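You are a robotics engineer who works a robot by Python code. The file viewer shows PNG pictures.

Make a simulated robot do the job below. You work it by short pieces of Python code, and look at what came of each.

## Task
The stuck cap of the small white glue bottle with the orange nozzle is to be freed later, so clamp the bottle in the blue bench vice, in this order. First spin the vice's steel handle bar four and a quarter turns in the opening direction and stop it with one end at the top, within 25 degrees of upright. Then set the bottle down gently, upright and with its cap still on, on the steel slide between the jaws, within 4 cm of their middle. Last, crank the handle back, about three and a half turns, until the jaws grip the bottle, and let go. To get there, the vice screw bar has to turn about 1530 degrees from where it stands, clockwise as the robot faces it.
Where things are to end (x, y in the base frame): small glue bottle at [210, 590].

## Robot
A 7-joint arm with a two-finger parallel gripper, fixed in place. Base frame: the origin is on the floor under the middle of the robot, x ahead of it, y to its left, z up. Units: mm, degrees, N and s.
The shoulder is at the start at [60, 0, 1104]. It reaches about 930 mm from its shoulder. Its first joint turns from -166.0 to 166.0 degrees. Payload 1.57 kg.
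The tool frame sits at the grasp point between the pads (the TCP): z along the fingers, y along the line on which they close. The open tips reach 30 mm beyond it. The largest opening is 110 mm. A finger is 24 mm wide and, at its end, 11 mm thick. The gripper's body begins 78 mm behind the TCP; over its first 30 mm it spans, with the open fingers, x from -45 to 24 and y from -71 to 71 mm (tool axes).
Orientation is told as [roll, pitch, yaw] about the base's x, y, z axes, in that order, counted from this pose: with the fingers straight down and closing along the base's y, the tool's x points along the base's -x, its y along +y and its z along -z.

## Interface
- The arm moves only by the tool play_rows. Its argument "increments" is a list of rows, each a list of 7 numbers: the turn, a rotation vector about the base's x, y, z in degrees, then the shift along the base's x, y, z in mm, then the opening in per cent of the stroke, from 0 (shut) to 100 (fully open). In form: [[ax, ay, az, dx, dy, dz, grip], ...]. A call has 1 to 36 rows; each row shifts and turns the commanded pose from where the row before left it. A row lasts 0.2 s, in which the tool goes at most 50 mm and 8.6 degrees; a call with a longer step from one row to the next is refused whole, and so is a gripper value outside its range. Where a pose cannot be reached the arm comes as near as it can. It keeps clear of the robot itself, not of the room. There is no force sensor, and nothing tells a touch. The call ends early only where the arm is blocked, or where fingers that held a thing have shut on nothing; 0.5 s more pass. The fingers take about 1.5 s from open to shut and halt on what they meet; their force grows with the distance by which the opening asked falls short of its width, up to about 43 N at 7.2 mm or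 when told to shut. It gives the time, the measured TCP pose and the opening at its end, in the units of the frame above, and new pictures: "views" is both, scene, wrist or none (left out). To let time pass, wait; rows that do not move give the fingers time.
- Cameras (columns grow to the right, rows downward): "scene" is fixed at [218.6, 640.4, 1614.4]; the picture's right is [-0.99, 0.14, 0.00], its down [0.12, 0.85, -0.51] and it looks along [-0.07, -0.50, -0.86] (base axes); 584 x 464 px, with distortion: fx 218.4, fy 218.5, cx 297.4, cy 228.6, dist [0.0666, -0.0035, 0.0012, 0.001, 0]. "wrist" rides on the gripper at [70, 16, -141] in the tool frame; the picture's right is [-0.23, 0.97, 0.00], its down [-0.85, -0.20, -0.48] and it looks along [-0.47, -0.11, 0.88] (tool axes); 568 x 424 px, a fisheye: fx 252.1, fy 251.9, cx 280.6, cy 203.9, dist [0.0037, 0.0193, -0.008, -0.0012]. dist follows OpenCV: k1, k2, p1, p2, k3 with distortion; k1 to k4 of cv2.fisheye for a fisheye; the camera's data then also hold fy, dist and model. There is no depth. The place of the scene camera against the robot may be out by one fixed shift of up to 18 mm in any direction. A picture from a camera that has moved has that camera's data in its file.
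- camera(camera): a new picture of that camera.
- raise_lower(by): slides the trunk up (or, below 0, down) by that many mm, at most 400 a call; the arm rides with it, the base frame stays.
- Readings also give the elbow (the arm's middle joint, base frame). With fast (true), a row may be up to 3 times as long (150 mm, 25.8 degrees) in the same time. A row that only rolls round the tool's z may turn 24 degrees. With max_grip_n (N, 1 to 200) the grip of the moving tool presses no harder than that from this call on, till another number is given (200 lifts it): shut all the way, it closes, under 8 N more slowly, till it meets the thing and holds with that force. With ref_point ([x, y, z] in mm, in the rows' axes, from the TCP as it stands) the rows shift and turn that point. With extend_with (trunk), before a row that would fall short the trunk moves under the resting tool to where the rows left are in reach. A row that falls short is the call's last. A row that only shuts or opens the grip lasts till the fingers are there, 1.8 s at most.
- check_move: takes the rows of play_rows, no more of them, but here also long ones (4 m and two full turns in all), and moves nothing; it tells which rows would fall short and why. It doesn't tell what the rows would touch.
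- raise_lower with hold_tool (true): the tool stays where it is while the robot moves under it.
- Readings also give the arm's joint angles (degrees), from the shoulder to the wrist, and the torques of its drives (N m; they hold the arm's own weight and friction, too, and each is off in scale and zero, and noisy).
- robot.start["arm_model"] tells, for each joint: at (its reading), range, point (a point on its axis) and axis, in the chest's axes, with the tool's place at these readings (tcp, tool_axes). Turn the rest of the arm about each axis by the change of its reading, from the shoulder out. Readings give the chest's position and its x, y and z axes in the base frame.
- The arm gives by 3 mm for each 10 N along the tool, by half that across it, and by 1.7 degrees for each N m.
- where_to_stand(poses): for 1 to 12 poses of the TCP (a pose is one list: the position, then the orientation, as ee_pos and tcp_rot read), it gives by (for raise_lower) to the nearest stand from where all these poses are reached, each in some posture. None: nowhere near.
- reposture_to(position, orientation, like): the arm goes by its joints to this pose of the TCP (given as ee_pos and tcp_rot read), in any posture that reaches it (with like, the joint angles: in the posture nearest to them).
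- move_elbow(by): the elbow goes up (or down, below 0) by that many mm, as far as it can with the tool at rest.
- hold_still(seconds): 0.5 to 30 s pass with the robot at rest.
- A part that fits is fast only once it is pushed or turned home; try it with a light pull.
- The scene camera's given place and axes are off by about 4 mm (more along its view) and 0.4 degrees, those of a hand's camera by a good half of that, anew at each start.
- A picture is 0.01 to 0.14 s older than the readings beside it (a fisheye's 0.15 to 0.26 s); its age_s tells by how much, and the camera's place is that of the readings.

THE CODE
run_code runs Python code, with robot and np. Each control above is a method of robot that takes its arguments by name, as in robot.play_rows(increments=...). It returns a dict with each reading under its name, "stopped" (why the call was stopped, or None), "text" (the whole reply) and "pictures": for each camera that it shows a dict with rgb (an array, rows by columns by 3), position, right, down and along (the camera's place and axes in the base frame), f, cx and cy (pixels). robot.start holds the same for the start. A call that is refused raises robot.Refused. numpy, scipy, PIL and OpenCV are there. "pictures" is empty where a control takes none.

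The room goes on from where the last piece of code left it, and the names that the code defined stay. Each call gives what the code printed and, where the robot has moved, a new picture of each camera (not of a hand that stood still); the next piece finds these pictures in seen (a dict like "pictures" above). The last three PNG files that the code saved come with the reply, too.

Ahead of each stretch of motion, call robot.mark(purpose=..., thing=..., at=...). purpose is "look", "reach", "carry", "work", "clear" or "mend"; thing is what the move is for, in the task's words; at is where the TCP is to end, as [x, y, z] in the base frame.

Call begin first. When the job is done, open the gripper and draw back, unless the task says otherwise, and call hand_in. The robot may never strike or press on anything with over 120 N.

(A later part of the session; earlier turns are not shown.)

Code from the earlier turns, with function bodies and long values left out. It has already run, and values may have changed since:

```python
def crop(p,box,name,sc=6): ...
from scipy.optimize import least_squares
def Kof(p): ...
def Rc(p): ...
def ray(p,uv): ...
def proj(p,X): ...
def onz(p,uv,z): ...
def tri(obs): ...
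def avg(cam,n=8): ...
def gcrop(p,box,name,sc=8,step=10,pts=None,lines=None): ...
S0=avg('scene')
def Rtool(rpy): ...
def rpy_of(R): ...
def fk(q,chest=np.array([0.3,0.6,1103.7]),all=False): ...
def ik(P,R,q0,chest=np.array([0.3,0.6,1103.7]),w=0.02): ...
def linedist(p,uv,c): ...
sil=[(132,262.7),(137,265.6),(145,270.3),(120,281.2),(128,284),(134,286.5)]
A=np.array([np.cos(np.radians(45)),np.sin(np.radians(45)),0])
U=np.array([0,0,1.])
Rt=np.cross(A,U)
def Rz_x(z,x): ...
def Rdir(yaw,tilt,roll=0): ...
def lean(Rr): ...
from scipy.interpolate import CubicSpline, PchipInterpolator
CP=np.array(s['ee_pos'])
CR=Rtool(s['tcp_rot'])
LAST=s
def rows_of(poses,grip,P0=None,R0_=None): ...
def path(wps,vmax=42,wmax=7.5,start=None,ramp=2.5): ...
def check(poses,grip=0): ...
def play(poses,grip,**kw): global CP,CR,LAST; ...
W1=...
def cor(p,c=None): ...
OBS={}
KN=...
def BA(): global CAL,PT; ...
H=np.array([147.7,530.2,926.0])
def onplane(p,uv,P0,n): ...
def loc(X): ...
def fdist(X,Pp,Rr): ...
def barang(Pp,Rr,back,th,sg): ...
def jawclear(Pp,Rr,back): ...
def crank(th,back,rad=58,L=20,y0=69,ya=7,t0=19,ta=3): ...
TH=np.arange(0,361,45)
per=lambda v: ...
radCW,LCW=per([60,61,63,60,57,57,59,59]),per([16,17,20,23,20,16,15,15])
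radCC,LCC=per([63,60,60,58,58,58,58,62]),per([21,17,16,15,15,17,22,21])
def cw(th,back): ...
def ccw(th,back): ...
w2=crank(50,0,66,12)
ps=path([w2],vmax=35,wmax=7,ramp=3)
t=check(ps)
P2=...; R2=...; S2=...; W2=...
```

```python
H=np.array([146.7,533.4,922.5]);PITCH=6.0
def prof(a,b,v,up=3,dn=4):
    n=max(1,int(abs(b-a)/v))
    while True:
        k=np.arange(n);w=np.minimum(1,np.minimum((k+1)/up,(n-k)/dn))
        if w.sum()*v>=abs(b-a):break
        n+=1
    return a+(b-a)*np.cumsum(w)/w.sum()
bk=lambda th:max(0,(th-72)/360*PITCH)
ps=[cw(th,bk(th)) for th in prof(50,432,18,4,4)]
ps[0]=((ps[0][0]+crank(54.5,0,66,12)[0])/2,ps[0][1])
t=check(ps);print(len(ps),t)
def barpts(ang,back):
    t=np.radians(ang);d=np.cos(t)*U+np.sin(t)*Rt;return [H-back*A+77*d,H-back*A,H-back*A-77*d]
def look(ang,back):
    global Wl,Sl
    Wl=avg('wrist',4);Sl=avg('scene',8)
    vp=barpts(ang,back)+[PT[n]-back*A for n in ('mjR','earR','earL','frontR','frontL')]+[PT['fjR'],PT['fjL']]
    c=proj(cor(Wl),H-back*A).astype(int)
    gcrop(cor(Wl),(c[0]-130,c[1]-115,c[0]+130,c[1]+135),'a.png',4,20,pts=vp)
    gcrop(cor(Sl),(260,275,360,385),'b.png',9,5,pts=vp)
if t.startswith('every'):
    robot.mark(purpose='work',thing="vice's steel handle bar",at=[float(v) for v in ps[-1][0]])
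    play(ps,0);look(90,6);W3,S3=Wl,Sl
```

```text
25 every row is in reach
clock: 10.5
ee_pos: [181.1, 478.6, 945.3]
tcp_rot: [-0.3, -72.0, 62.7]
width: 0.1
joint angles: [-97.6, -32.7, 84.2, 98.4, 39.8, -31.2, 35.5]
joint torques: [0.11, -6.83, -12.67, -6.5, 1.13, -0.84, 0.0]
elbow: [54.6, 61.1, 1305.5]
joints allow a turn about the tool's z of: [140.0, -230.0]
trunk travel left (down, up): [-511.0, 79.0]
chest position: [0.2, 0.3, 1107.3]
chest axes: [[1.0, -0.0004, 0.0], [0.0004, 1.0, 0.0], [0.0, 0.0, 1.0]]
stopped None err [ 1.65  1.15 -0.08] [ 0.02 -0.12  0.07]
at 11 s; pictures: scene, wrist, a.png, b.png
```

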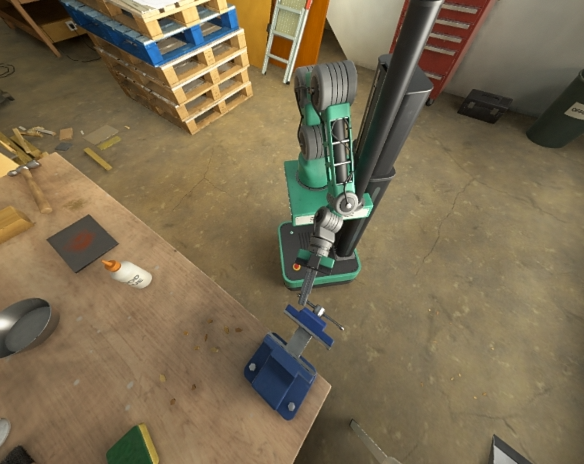

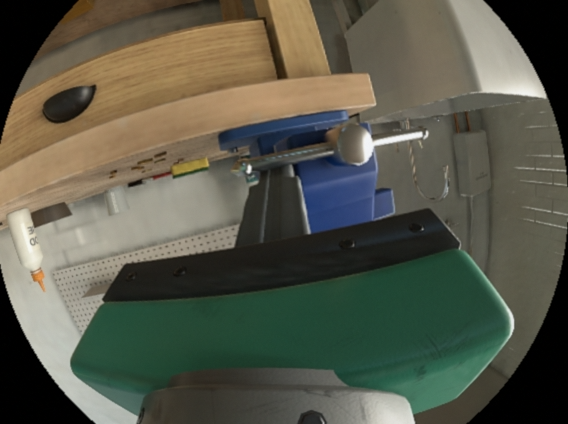

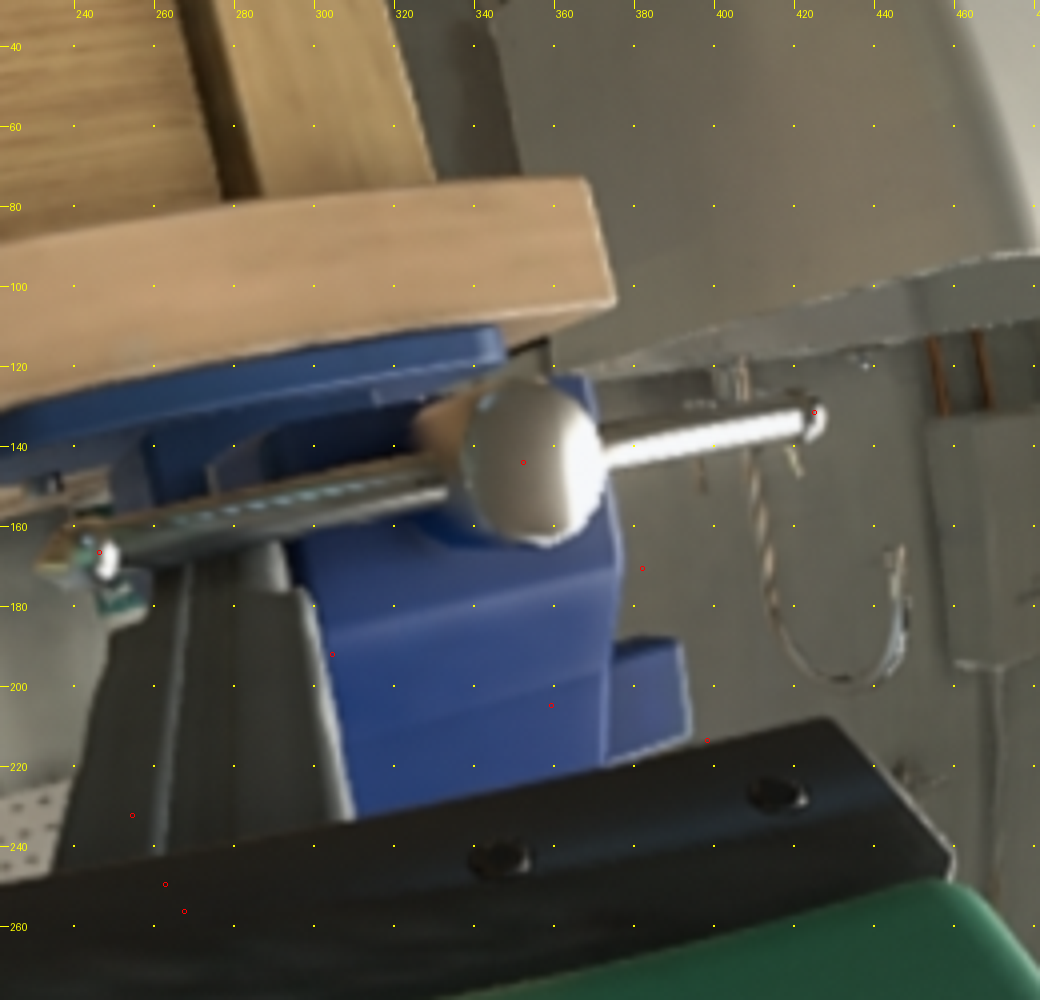

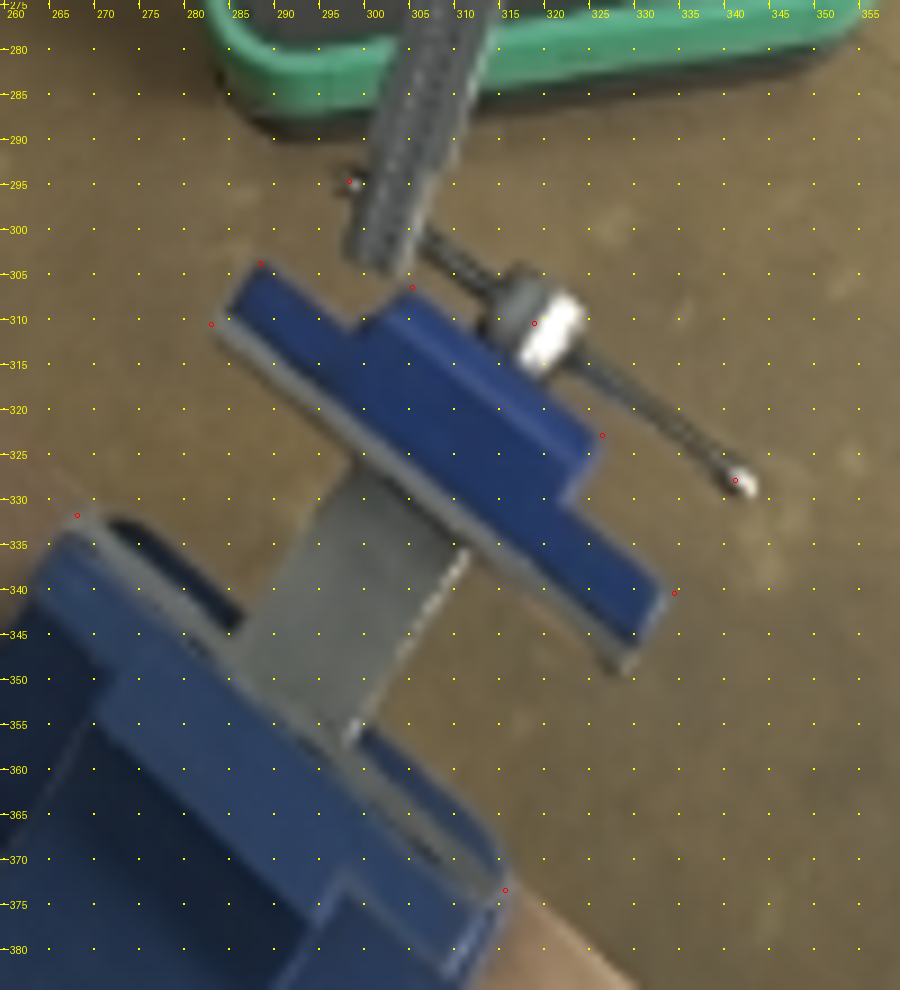

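```python
from scipy.ndimage import map_coordinates
def samp(p,X):
    uv=proj(cor(p),X);return np.stack([map_coordinates(p['rgb'][...,k].astype(float),[uv[:,1],uv[:,0]],order=3) for k in range(3)],1)
HJ=H.copy()
def jawshift(p,ys=(-66,66),rng=(-5,40)):
    G=np.array([HJ+a*A+y*Rt+80*U for a in np.arange(42,80,1.) for y in np.arange(ys[0],ys[1],3.) if abs(y)>40])
    ref=samp(S0,G);bs=np.arange(*rng,.1)
    allv=samp(p,np.concatenate([G-b*A for b in bs])).reshape(len(bs),-1,3)
    n=lambda v:(v-v.mean(0))/np.linalg.norm(v-v.mean(0))
    c=[(n(v)*n(ref)).sum() for v in allv];i=np.argmax(c);return round(bs[i],1),round(c[i],3)
print(jawshift(S2),jawshift(S3),jawshift(S3,(-66,0)),jawshift(S3,(0,66)))
```

```text
(np.float64(-0.0), np.float64(0.999)) (np.float64(6.0), np.float64(0.984)) (np.float64(6.0), np.float64(0.98)) (np.float64(6.0), np.float64(0.989))
at 11 s; pictures: none, as the robot has not moved
```

```python
H=HJ+1.0*Rt-0.7*A
ps=[cw(th,bk(th)) for th in prof(432,1058,20,3,3)]
t=check(ps);print(len(ps),t)
if t.startswith('every'):
    robot.mark(purpose='work',thing="vice's steel handle bar",at=[float(v) for v in ps[-1][0]])
    play(ps,0);look(0,16.5);W4,S4=Wl,Sl;print(jawshift(S4))
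```

```text
34 every row is in reach
clock: 17.9
ee_pos: [114.3, 522.5, 981.3]
tcp_rot: [0.5, -73.8, 71.3]
width: 0.1
joint angles: [-101.6, -29.8, 77.3, 97.5, 34.1, -31.5, 28.7]
joint torques: [0.32, -8.04, -13.58, -6.94, 1.44, -1.08, 0.0]
elbow: [48.6, 62.6, 1324.3]
joints allow a turn about the tool's z of: [150.0, -210.0]
trunk travel left (down, up): [-511.0, 79.0]
chest position: [0.0, 0.5, 1107.5]
chest axes: [[1.0, -0.0001, 0.0002], [0.0001, 1.0, -0.0003], [-0.0002, 0.0003, 1.0]]
stopped None err [-0.85 -0.58 -0.36] [0.06 0.13 0.16]
(np.float64(16.6), np.float64(0.986))
at 18 s; pictures: scene, wrist, a.png, b.png
```

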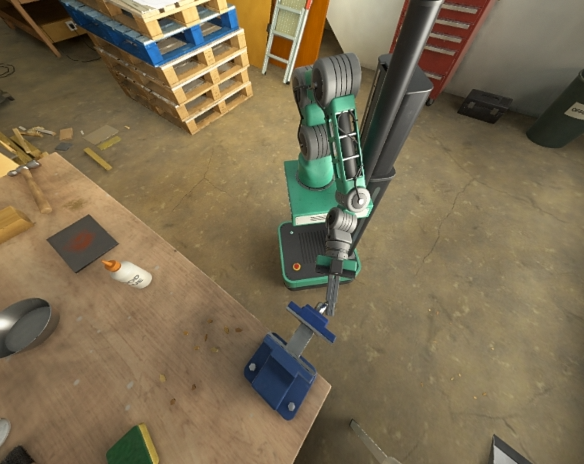

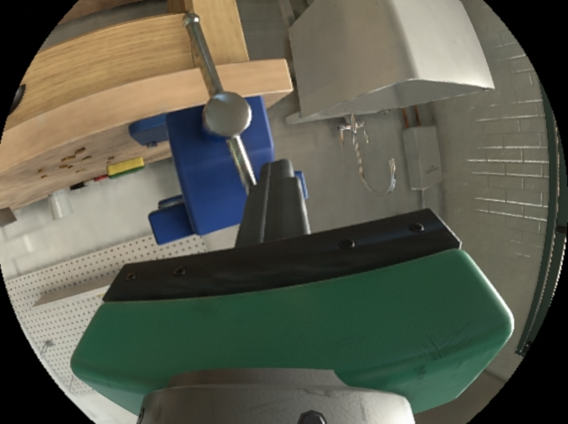

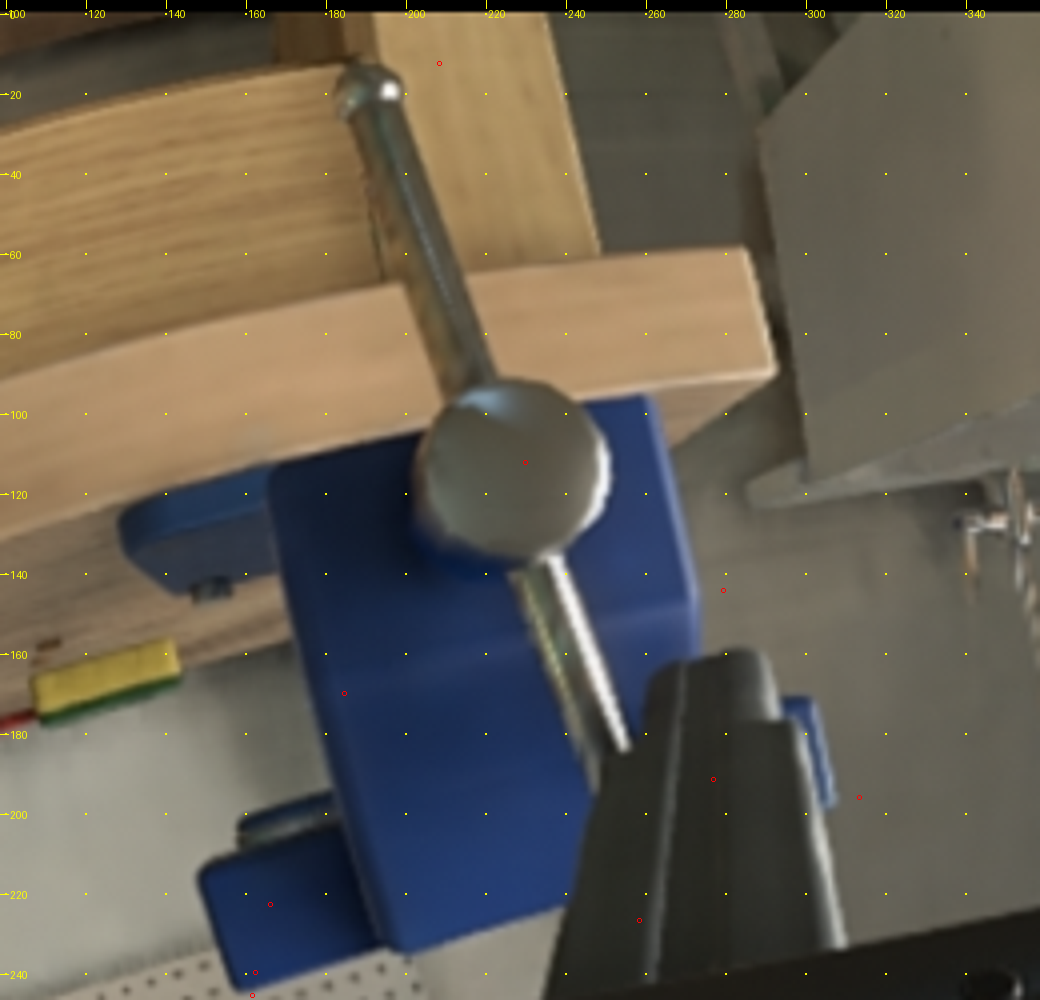

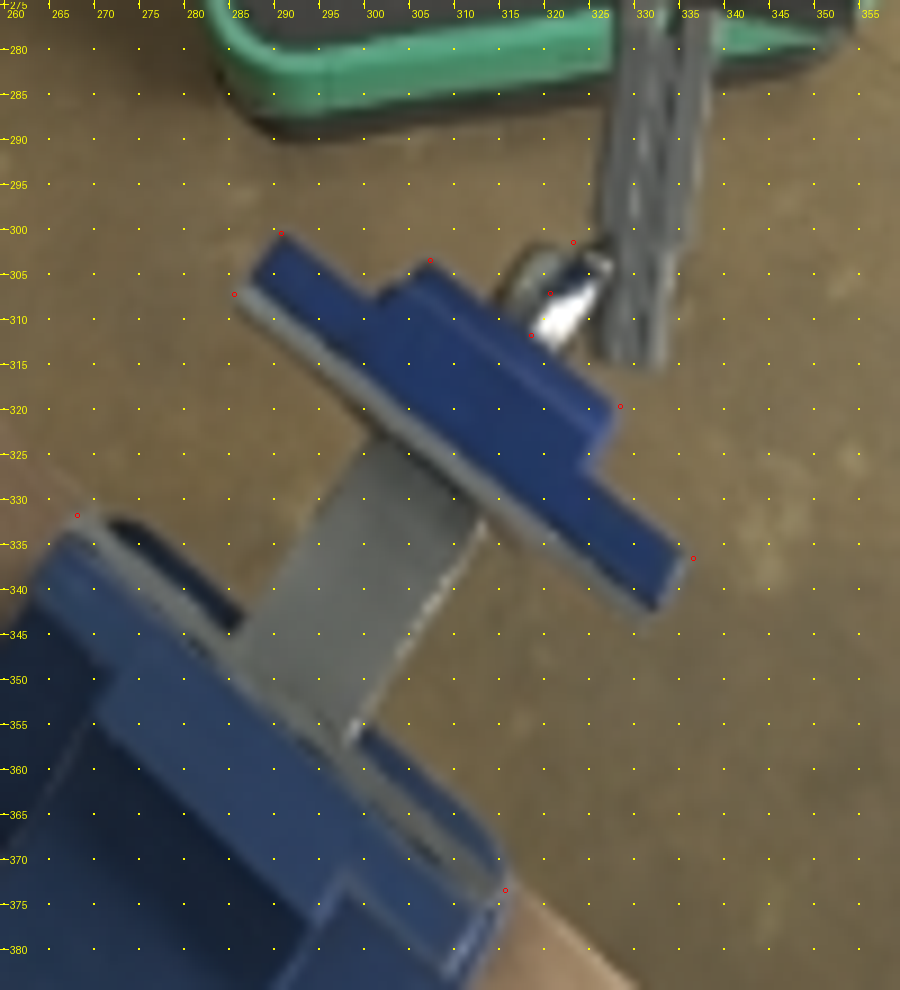

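```python
H=HJ+2.2*Rt-0.7*A
ps=[cw(th,bk(th)) for th in prof(1058,1603,20,3,5)]
t=check(ps);print(len(ps),t)
if t.startswith('every'):
    robot.mark(purpose='work',thing="vice's steel handle bar",at=[float(v) for v in ps[-1][0]])
    play(ps,0);look(0,25.5);W5,S5=Wl,Sl;print(jawshift(S5))
```

```text
31 every row is in reach
clock: 24.6
ee_pos: [139.9, 493.1, 871.3]
tcp_rot: [0.6, -68.6, 66.3]
width: 0.1
joint angles: [-101.8, -17.8, 89.1, 86.2, 40.2, -34.5, 40.0]
joint torques: [-1.51, -7.19, -10.86, -4.22, 0.05, -0.47, 0.07]
elbow: [39.0, 107.1, 1271.3]
joints allow a turn about the tool's z of: [130.0, -230.0]
trunk travel left (down, up): [-511.0, 79.0]
chest position: [0.3, 0.3, 1107.4]
chest axes: [[1.0, -0.0001, -0.0001], [0.0001, 1.0, -0.0001], [0.0001, 0.0001, 1.0]]
stopped None err [ 1.25 -1.12  1.01] [ 0.52  0.02 -0.1 ]
(np.float64(25.7), np.float64(0.981))
at 25 s; pictures: scene, wrist, a.png, b.png
```

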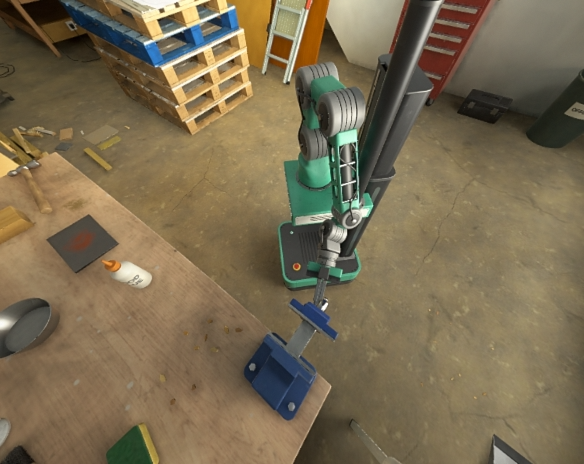

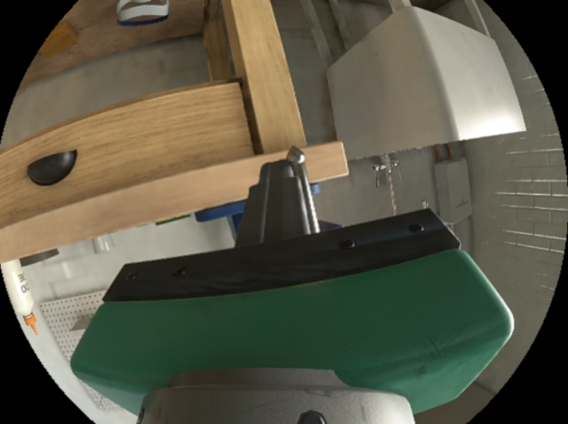

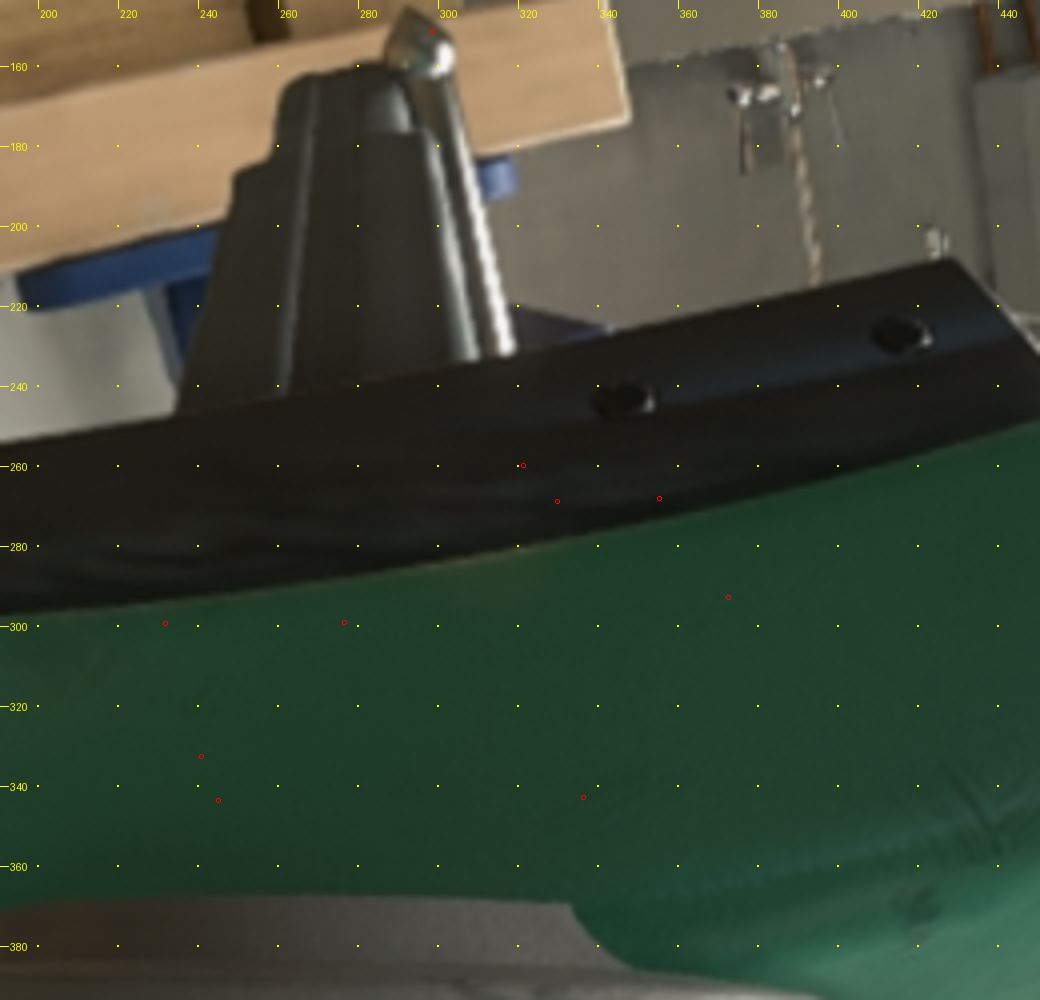

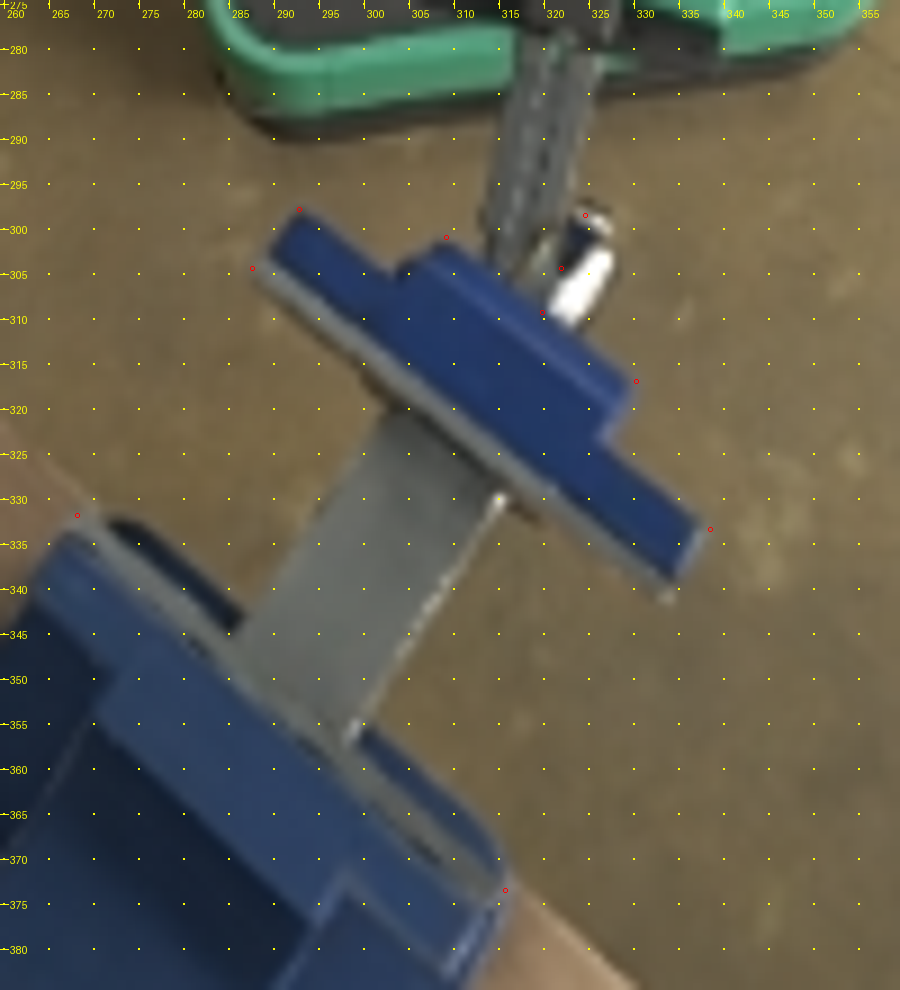

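```python
X=loc(onplane(cor(W5),(295,155.5),H-25.5*A,A));print('lower ball',X,'deg off upright',np.degrees(np.arctan2(X[1],-X[2])))
def gam(p,g=.5): q=dict(p);q['rgb']=(255*(p['rgb']/255.)**g).astype(np.uint8);return q
gcrop(gam(W1),(355,95,425,180),'a.png',12,5)
gcrop(gam(W2),(235,90,305,190),'b.png',10,5)
for z in (935,945,955): print(z,[loc(onz(cor(S5),q,z)) for q in [(302,322),(287,343),(315.7,330),(299,356)]])
silW=[(72,181),(67.3,197),(62.5,215),(97.8,189),(94.5,204),(91.5,220)]
r=least_squares(lambda x:np.r_[[linedist(cor(S0),q,x[:2])-x[2] for q in sil],[linedist(cor(W1),q,x[:2])-x[2] for q in silW]],[700,350,28]);print(r.x,r.fun)
bc=r.x[:2];br=r.x[2]
def circ(c,r,z): return [[c[0]+r*np.cos(t),c[1]+r*np.sin(t),z] for t in np.linspace(0,2*np.pi,40)]
gcrop(cor(W1),(40,160,130,280),'c.png',8,lines=[circ(bc,br,878),circ(bc,br,878+100),circ(bc,15,878+130),circ(bc,15,878+147)],pts=[[*bc,878+175]])
```

```text
lower ball [-25.5    3.12 -74.81] deg off upright 2.3893349473260783
935 [array([52.  , 18.97, 12.5 ]), array([118.71,  21.26,  12.5 ]), array([ 45.26, -23.94,  12.5 ]), array([122.9 , -22.76,  12.5 ])]
945 [array([53.15, 18.35, 22.5 ]), array([118.89,  20.61,  22.5 ]), array([ 46.51, -23.93,  22.5 ]), array([123.01, -22.77,  22.5 ])]
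955 [array([54.3 , 17.74, 32.5 ]), array([119.06,  19.96,  32.5 ]), array([ 47.76, -23.92,  32.5 ]), array([123.13, -22.78,  32.5 ])]
[702.93 336.2   27.91] [ 0.33 -0.03 -0.76  0.62 -0.54 -0.5  -0.23  0.06  0.62 -0.05  0.09  0.4 ]
at 25 s; pictures: a.png, b.png, c.png
```

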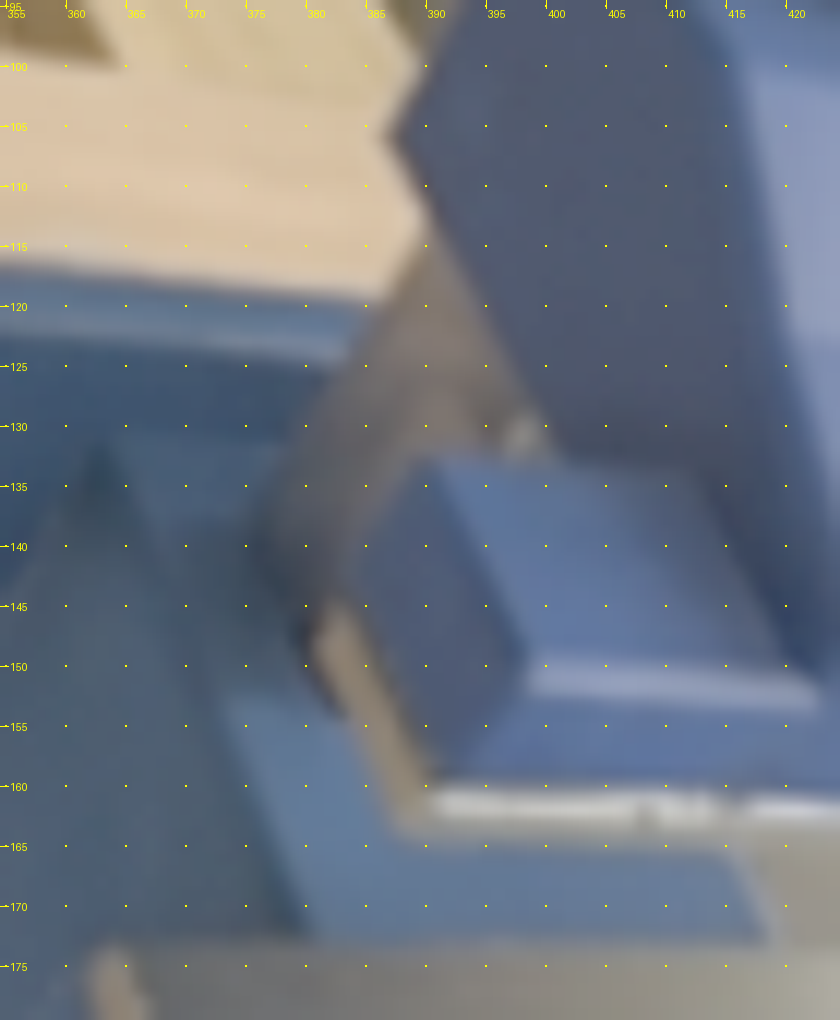

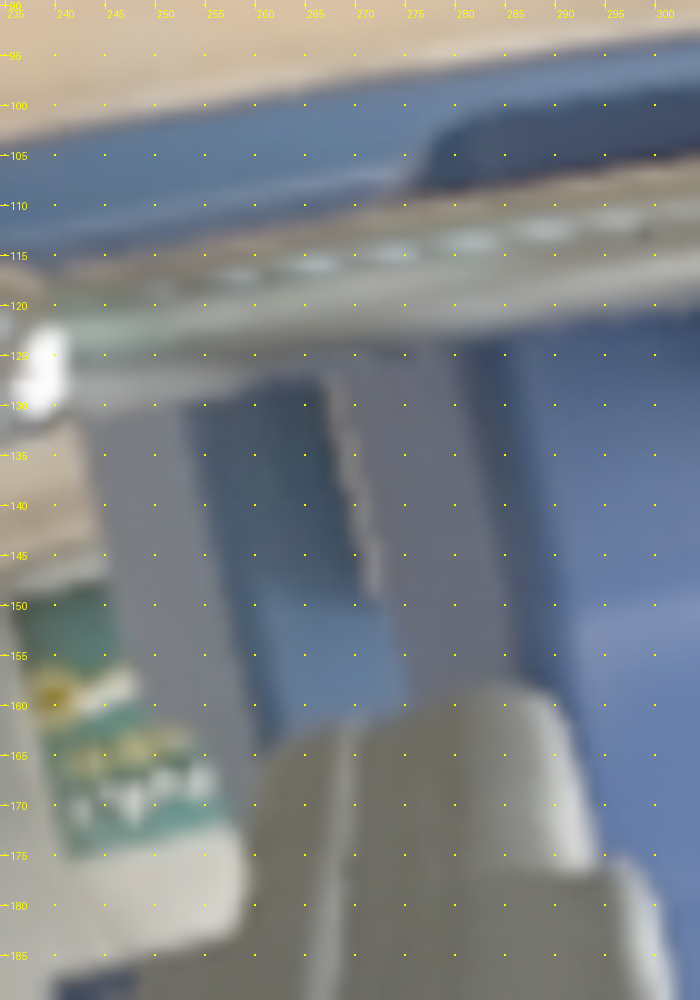

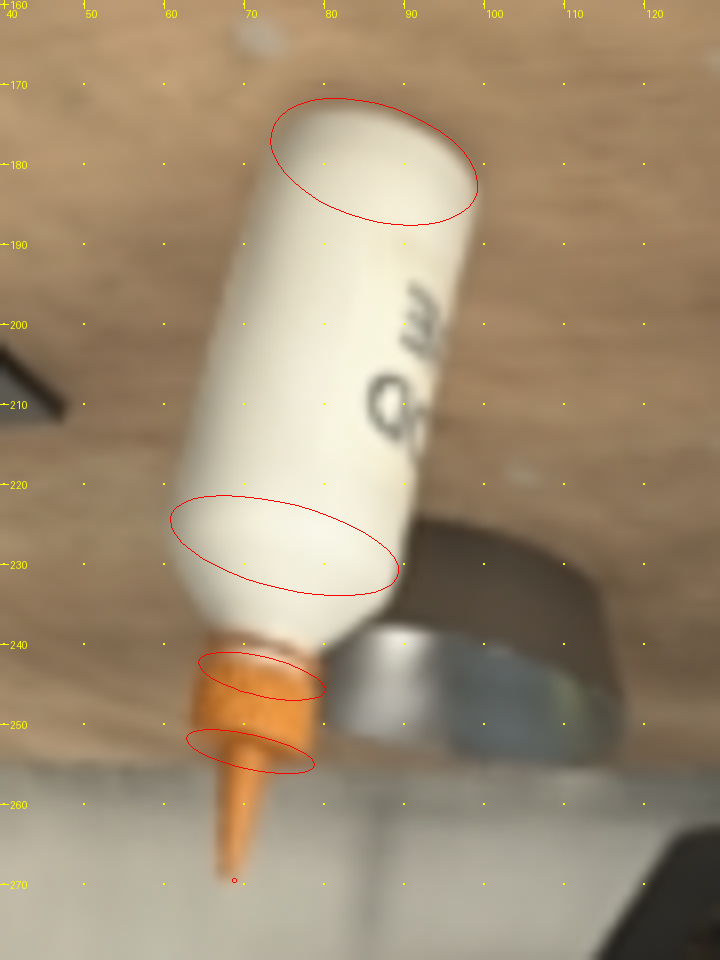

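```python
for p,q in [(W1,(396.5,130.5)),(W1,(397.5,128)),(W1,(386,120)),(W1,(382,126)),(W2,(271.3,150))]:
    X=onplane(cor(p),q,H+21*Rt,Rt);print(q,X,loc(X))
X=onplane(cor(W2),(271.3,150),H+127*A,A);print(X,loc(X))
X=onplane(cor(W2),(259,147.5),H+127*A,A);print(X,loc(X))
X=onplane(cor(W1),(373,152),H+127*A,A);print(X,loc(X))
for q in [(361.5,173.5),(367.8,187.5)]:X=onplane(cor(W1),q,H+127*A,A);print(X,loc(X))
Rg=Rdir(29,38);G=np.array([*bc,878+85.])
pre=(G-75*Rg[:,2],Rg)
out=[(CP+22*Rt-22*CR[:,2],CR),(CP+90*Rt-15*A+45*U,Rdir(64,28)),(np.array([370,380,1000.]),Rdir(48,36)),pre]
ps=path(out,vmax=45,ramp=3);print(len(ps),check(ps))
for p_,r_ in ps:
    tip=p_+30*r_[:,2];print(tip,loc(tip)+[25.5,0,0],round((tip[0]+tip[1]-850)*.707))
Rp=Rdir(52,38);T=H+87*A;T[2]=945+85
print(T,check(out+[(G,Rg),(G+110*U,Rg),(T+85*U,Rp),(T,Rp),(T-80*Rp[:,2],Rp)]))
```

```text
(396.5, 130.5) [223.26 577.15 938.12] [85.77 21.   15.62]
(397.5, 128) [220.48 574.37 937.04] [81.84 21.   14.54]
(386, 120) [229.48 583.37 909.  ] [ 94.57  21.   -13.5 ]
(382, 126) [239.03 592.92 908.38] [108.07  21.   -14.12]
(271.3, 150) [254.24 608.13 940.71] [129.59  21.    18.21]
[252.84 605.87 940.77] [127.    21.61  18.27]
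[262.59 596.12 934.63] [127.    35.4   12.13]
[267.53 591.18 944.26] [127.    42.38  21.76]
[290.25 568.46 981.36] [127.    74.51  58.86]
[ 288.7   570.02 1002.9 ] [127.    72.32  80.4 ]
16 every row is in reach
[151.28 505.79 861.38] [  9.92  20.56 -61.12] -136
[159.96 479.83 869.68] [ -2.3   45.05 -52.82] -149
[186.6  453.35 890.21] [ -2.19  82.61 -32.29] -149
[220.43 436.86 911.69] [ 10.07 118.2  -10.81] -136
[256.72 426.08 933.71] [ 28.11 151.49  11.21] -118
[294.4  417.76 954.29] [ 48.87 184.01  31.79] -97
[333.96 409.94 971.27] [ 71.31 217.51  48.77] -75
[375.63 400.77 981.45] [ 94.29 253.46  58.95] -52
[418.23 389.81 984.25] [116.67 291.34  61.75] -30
[460.76 378.61 986.37] [138.82 329.33  63.87] -8
[503.2  367.14 988.05] [160.72 367.45  65.55] 14
[545.53 355.43 989.32] [182.37 405.66  66.82] 36
[587.76 343.49 990.17] [203.79 443.96  67.67] 57
[629.89 331.34 990.63] [224.99 482.34  68.13] 79
[657.91 323.14 990.72] [239.01 507.96  68.22] 93
[671.91 319.01 990.7 ] [245.98 520.78  68.2 ] 100
[ 209.28  592.87 1030.  ] every row is in reach
at 25 s; pictures: scene, wrist
```

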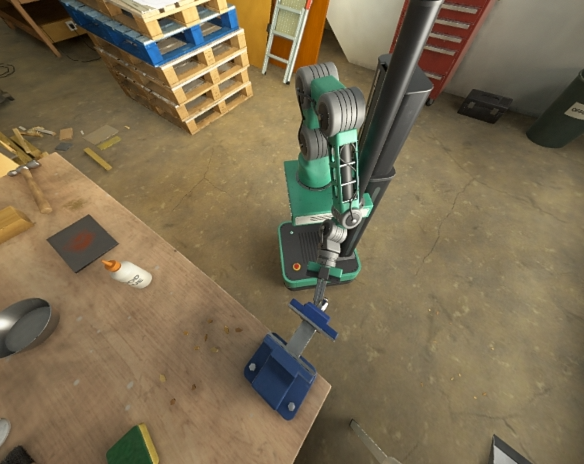

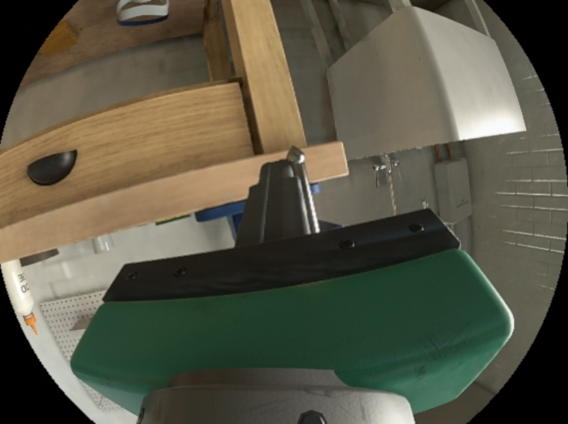

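```python
Rg=Rdir(29,35);G=np.array([*bc,878+87.])
pre=(G-80*Rg[:,2],Rg)
out=[(CP+22*Rt-22*CR[:,2],CR),(CP+90*Rt-15*A+45*U,Rdir(64,27)),(np.array([370,380,995.]),Rdir(48,34)),pre]
ps=path(out,vmax=45,ramp=3);t=check(ps);print(len(ps),t)
def lookb(c,z0,name='a.png'):
    global Wl,Sl
    Wl=avg('wrist',4);Sl=avg('scene',6)
    gcrop(cor(Wl),(170,0,400,270),name,4,20,lines=[circ(c,br,z0),circ(c,br,z0+100)])
if t.startswith('every'):
    robot.mark(purpose='reach',thing='small white glue bottle',at=[float(v) for v in G])
    play(ps,[0]*5+[80]*(len(ps)-5));lookb(bc,878);W6,S6=Wl,Sl;print(jawshift(S6))
    gcrop(cor(S6),(260,275,360,385),'b.png',9,5,pts=barpts(0,25.5))
```

```text
16 every row is in reach
clock: 28.3
ee_pos: [645.2, 305.3, 1010.1]
tcp_rot: [0.2, -55.1, 28.9]
width: 88.1
joint angles: [-26.4, -0.4, 48.7, 78.2, -2.3, -1.7, -1.5]
joint torques: [-0.8, -14.81, -15.04, -8.77, 0.04, -1.1, 0.02]
elbow: [186.9, 60.4, 1343.0]
joints allow a turn about the tool's z of: [170.0, -170.0]
trunk travel left (down, up): [-511.0, 79.0]
chest position: [0.3, 0.3, 1107.4]
chest axes: [[1.0, 0.0, -0.0001], [0.0, 1.0, -0.0001], [0.0001, 0.0001, 1.0]]
stopped None err [-0.41  0.87 -0.79] [ 0.15 -0.03  0.06]
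(np.float64(25.7), np.float64(0.98))
at 28 s; pictures: scene, wrist, a.png, b.png
```

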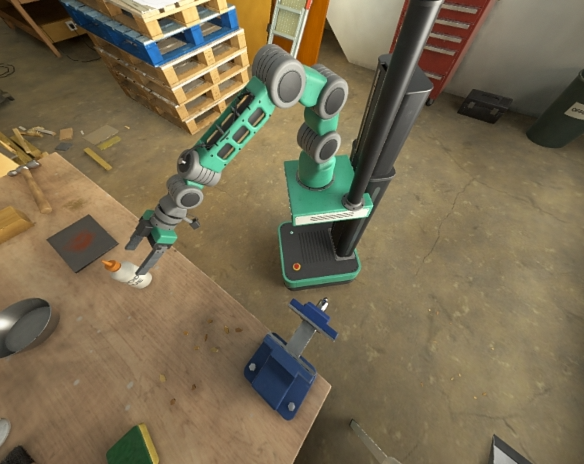

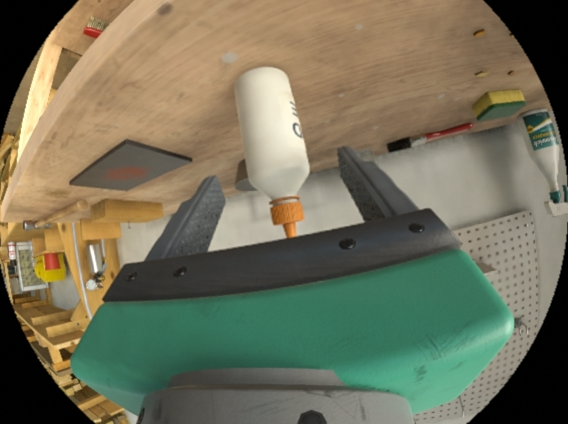

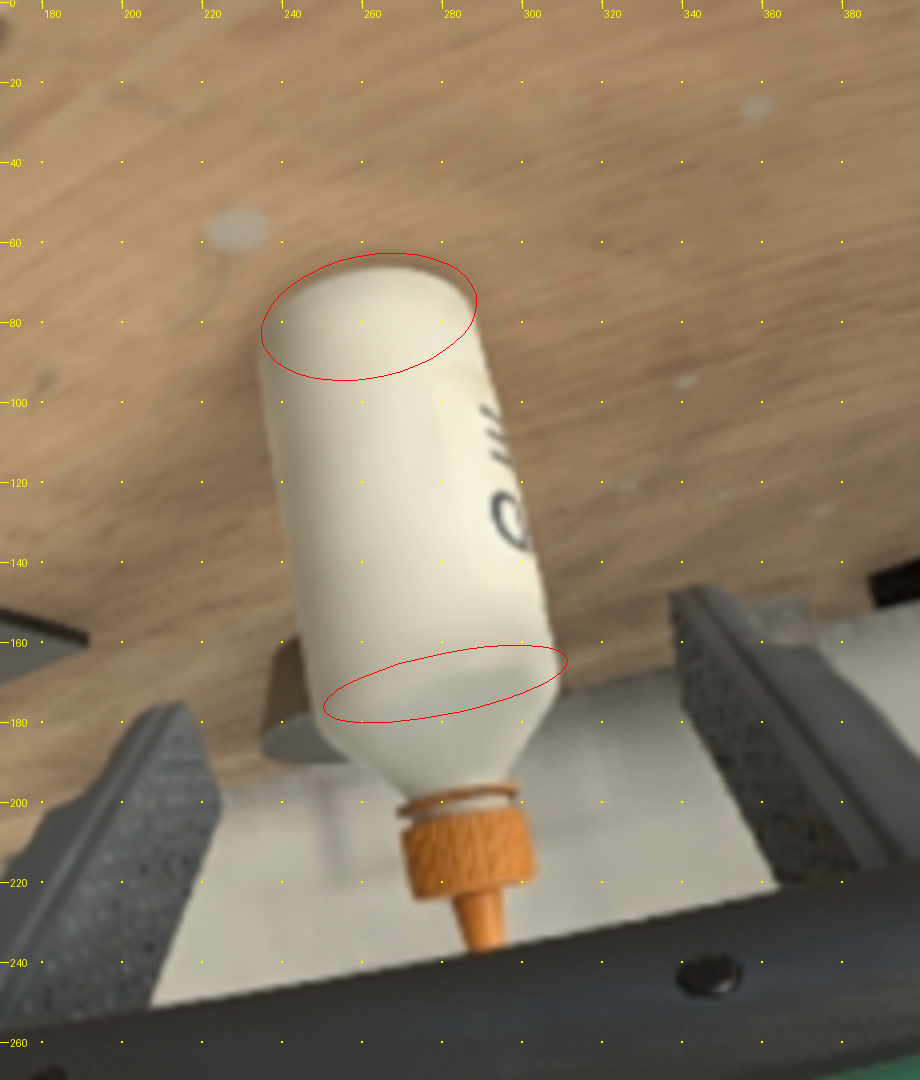

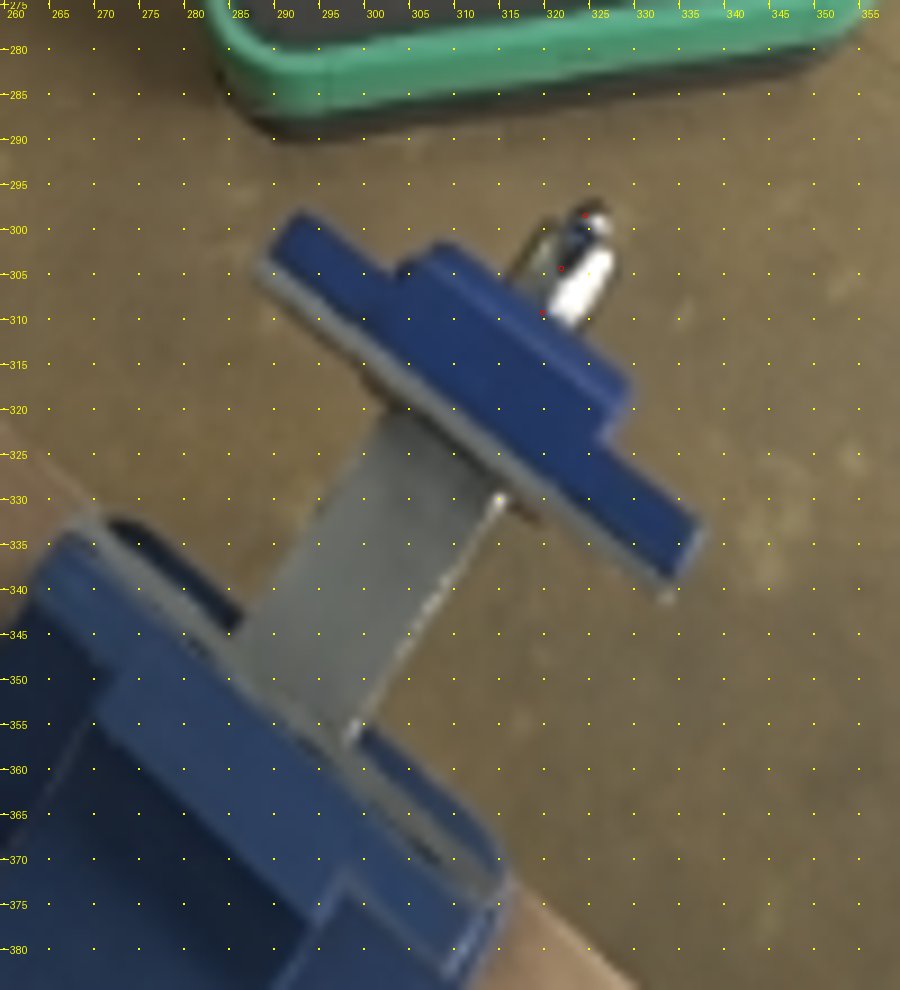

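```python
print('spot',tri([(cor(S0),(156.5,267.3)),(cor(W1),(72,164.3)),(cor(W6),(228.8,57))]))
sil6=[(235.5,100),(240.7,130),(245.5,160),(293.7,100),(301,130),(307.7,160)]
r=least_squares(lambda x:np.r_[[.4*(linedist(cor(S0),q,x[:2])-x[2]) for q in sil],[.6*(linedist(cor(W1),q,x[:2])-x[2]) for q in silW],[linedist(cor(W6),q,x[:2])-x[2] for q in sil6]],[703,336,28]);print(r.x,r.fun)
assert np.linalg.norm(r.x[:2]-bc)<6
bc=r.x[:2];br=r.x[2];G=np.array([*bc,878+87.])
ps=path([(G,Rg)],vmax=22,ramp=2.5)
robot.mark(purpose='reach',thing='small white glue bottle',at=[float(v) for v in G])
play(ps+[(G,Rg)],[80]*len(ps)+[0],max_grip_n=20);lookb(bc,878);W7,S7=Wl,Sl;GR=LAST
```

```text
spot (array([670.76, 295.79, 876.67]), [array([-0.1,  0. ]), array([-0.4, -0.1]), array([ 0.9, -0.6])])
[705.42 335.55  28.  ] [ 0.46  0.32  0.02 -0.05 -0.52 -0.5  -0.68 -0.5  -0.16  0.57  0.65  0.84  0.41 -0.01  0.21 -0.06 -0.25 -0.63]
clock: 32.0
ee_pos: [704.5, 336.9, 964.1]
tcp_rot: [0.2, -55.0, 29.1]
width: 55.4
joint angles: [-26.6, 18.9, 45.0, 62.0, -2.1, -0.9, -1.4]
joint torques: [0.12, -18.71, -16.46, -8.83, -0.29, -1.05, 0.04]
elbow: [243.4, 95.5, 1288.7]
joints allow a turn about the tool's z of: [170.0, -170.0]
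trunk travel left (down, up): [-511.0, 79.0]
chest position: [0.2, 0.3, 1107.4]
chest axes: [[1.0, 0.0, 0.0], [0.0, 1.0, -0.0001], [0.0, 0.0001, 1.0]]
stopped None err [-0.92  1.35 -0.9 ] [0.1  0.06 0.26]
at 32 s; pictures: scene, wrist, a.png
```

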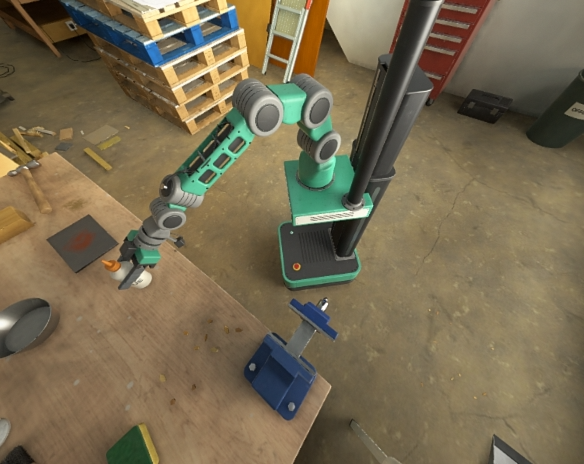

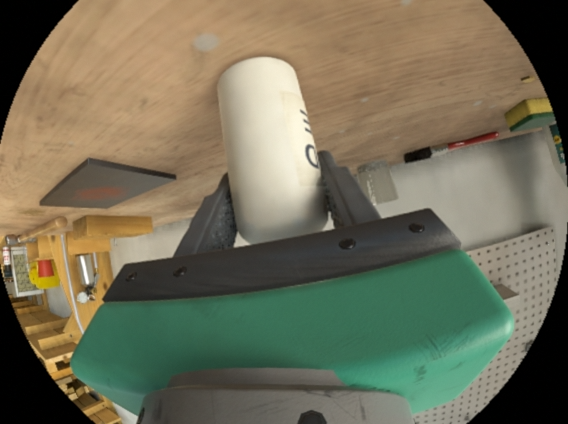

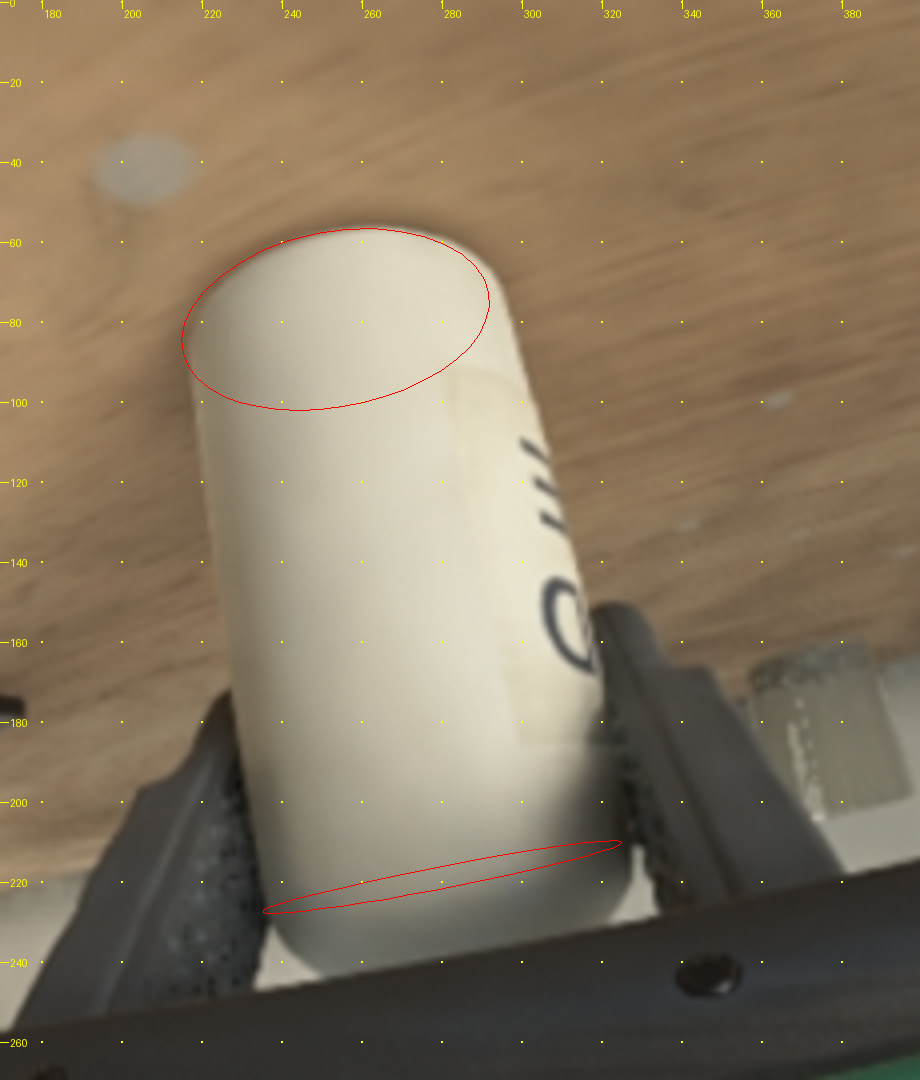

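```python
Rp=Rdir(50,35);T=H+92*A-0.5*Rt;T[2]=939.5+87.5
hov=T.copy();hov[2]=1108
wp=[(G+[-6,3,55],Rg),(np.array([560,430,1105.]),Rdir(35,35)),(np.array([330,545,1125.]),Rdir(45,35)),(hov,Rp)]
ps=path(wp,vmax=42,ramp=4);t=check(ps+[(T,Rp),(T-60*Rp[:,2],Rp)]);print(len(ps),t)
if t.startswith('every'):
    robot.mark(purpose='carry',thing='small white glue bottle',at=[float(v) for v in T])
    play(ps,0)
    W8=avg('wrist',4);S8=avg('scene',6);e=np.array(LAST['ee_pos'])
    L3=lambda a,y,z:H*[1,1,0]+a*A+y*Rt+z*U
    ln=[circ(e[:2],br,e[2]-86),[L3(127,y,1003) for y in np.linspace(-72,72,15)],[L3(48,y,1003) for y in np.linspace(-72,72,15)],[L3(48,-21,939.5),L3(127,-21,939.5),L3(127,21,939.5),L3(48,21,939.5)]]
    gcrop(cor(W8),(130,0,400,250),'a.png',4,20,lines=ln)
    gcrop(cor(S8),(255,275,355,385),'b.png',9,5,lines=ln,pts=[e+[0,0,88]])
```

```text
19 every row is in reach
clock: 36.3
ee_pos: [213.4, 599.7, 1105.5]
tcp_rot: [0.0, -55.0, 50.1]
width: 55.4
joint angles: [-92.4, -5.1, 41.2, 79.6, 34.8, 14.9, 17.6]
joint torques: [0.34, -15.66, -16.28, -10.46, 0.7, -1.54, 0.03]
elbow: [56.0, 109.0, 1365.5]
joints allow a turn about the tool's z of: [160.0, -190.0]
trunk travel left (down, up): [-511.0, 79.0]
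chest position: [0.3, 0.6, 1107.4]
chest axes: [[1.0, 0.0, -0.0001], [0.0, 1.0, -0.0004], [0.0001, 0.0004, 1.0]]
stopped None err [ 0.94  2.94 -2.5 ] [-0.   0.   0.1]
at 36 s; pictures: scene, wrist, a.png, b.png
```

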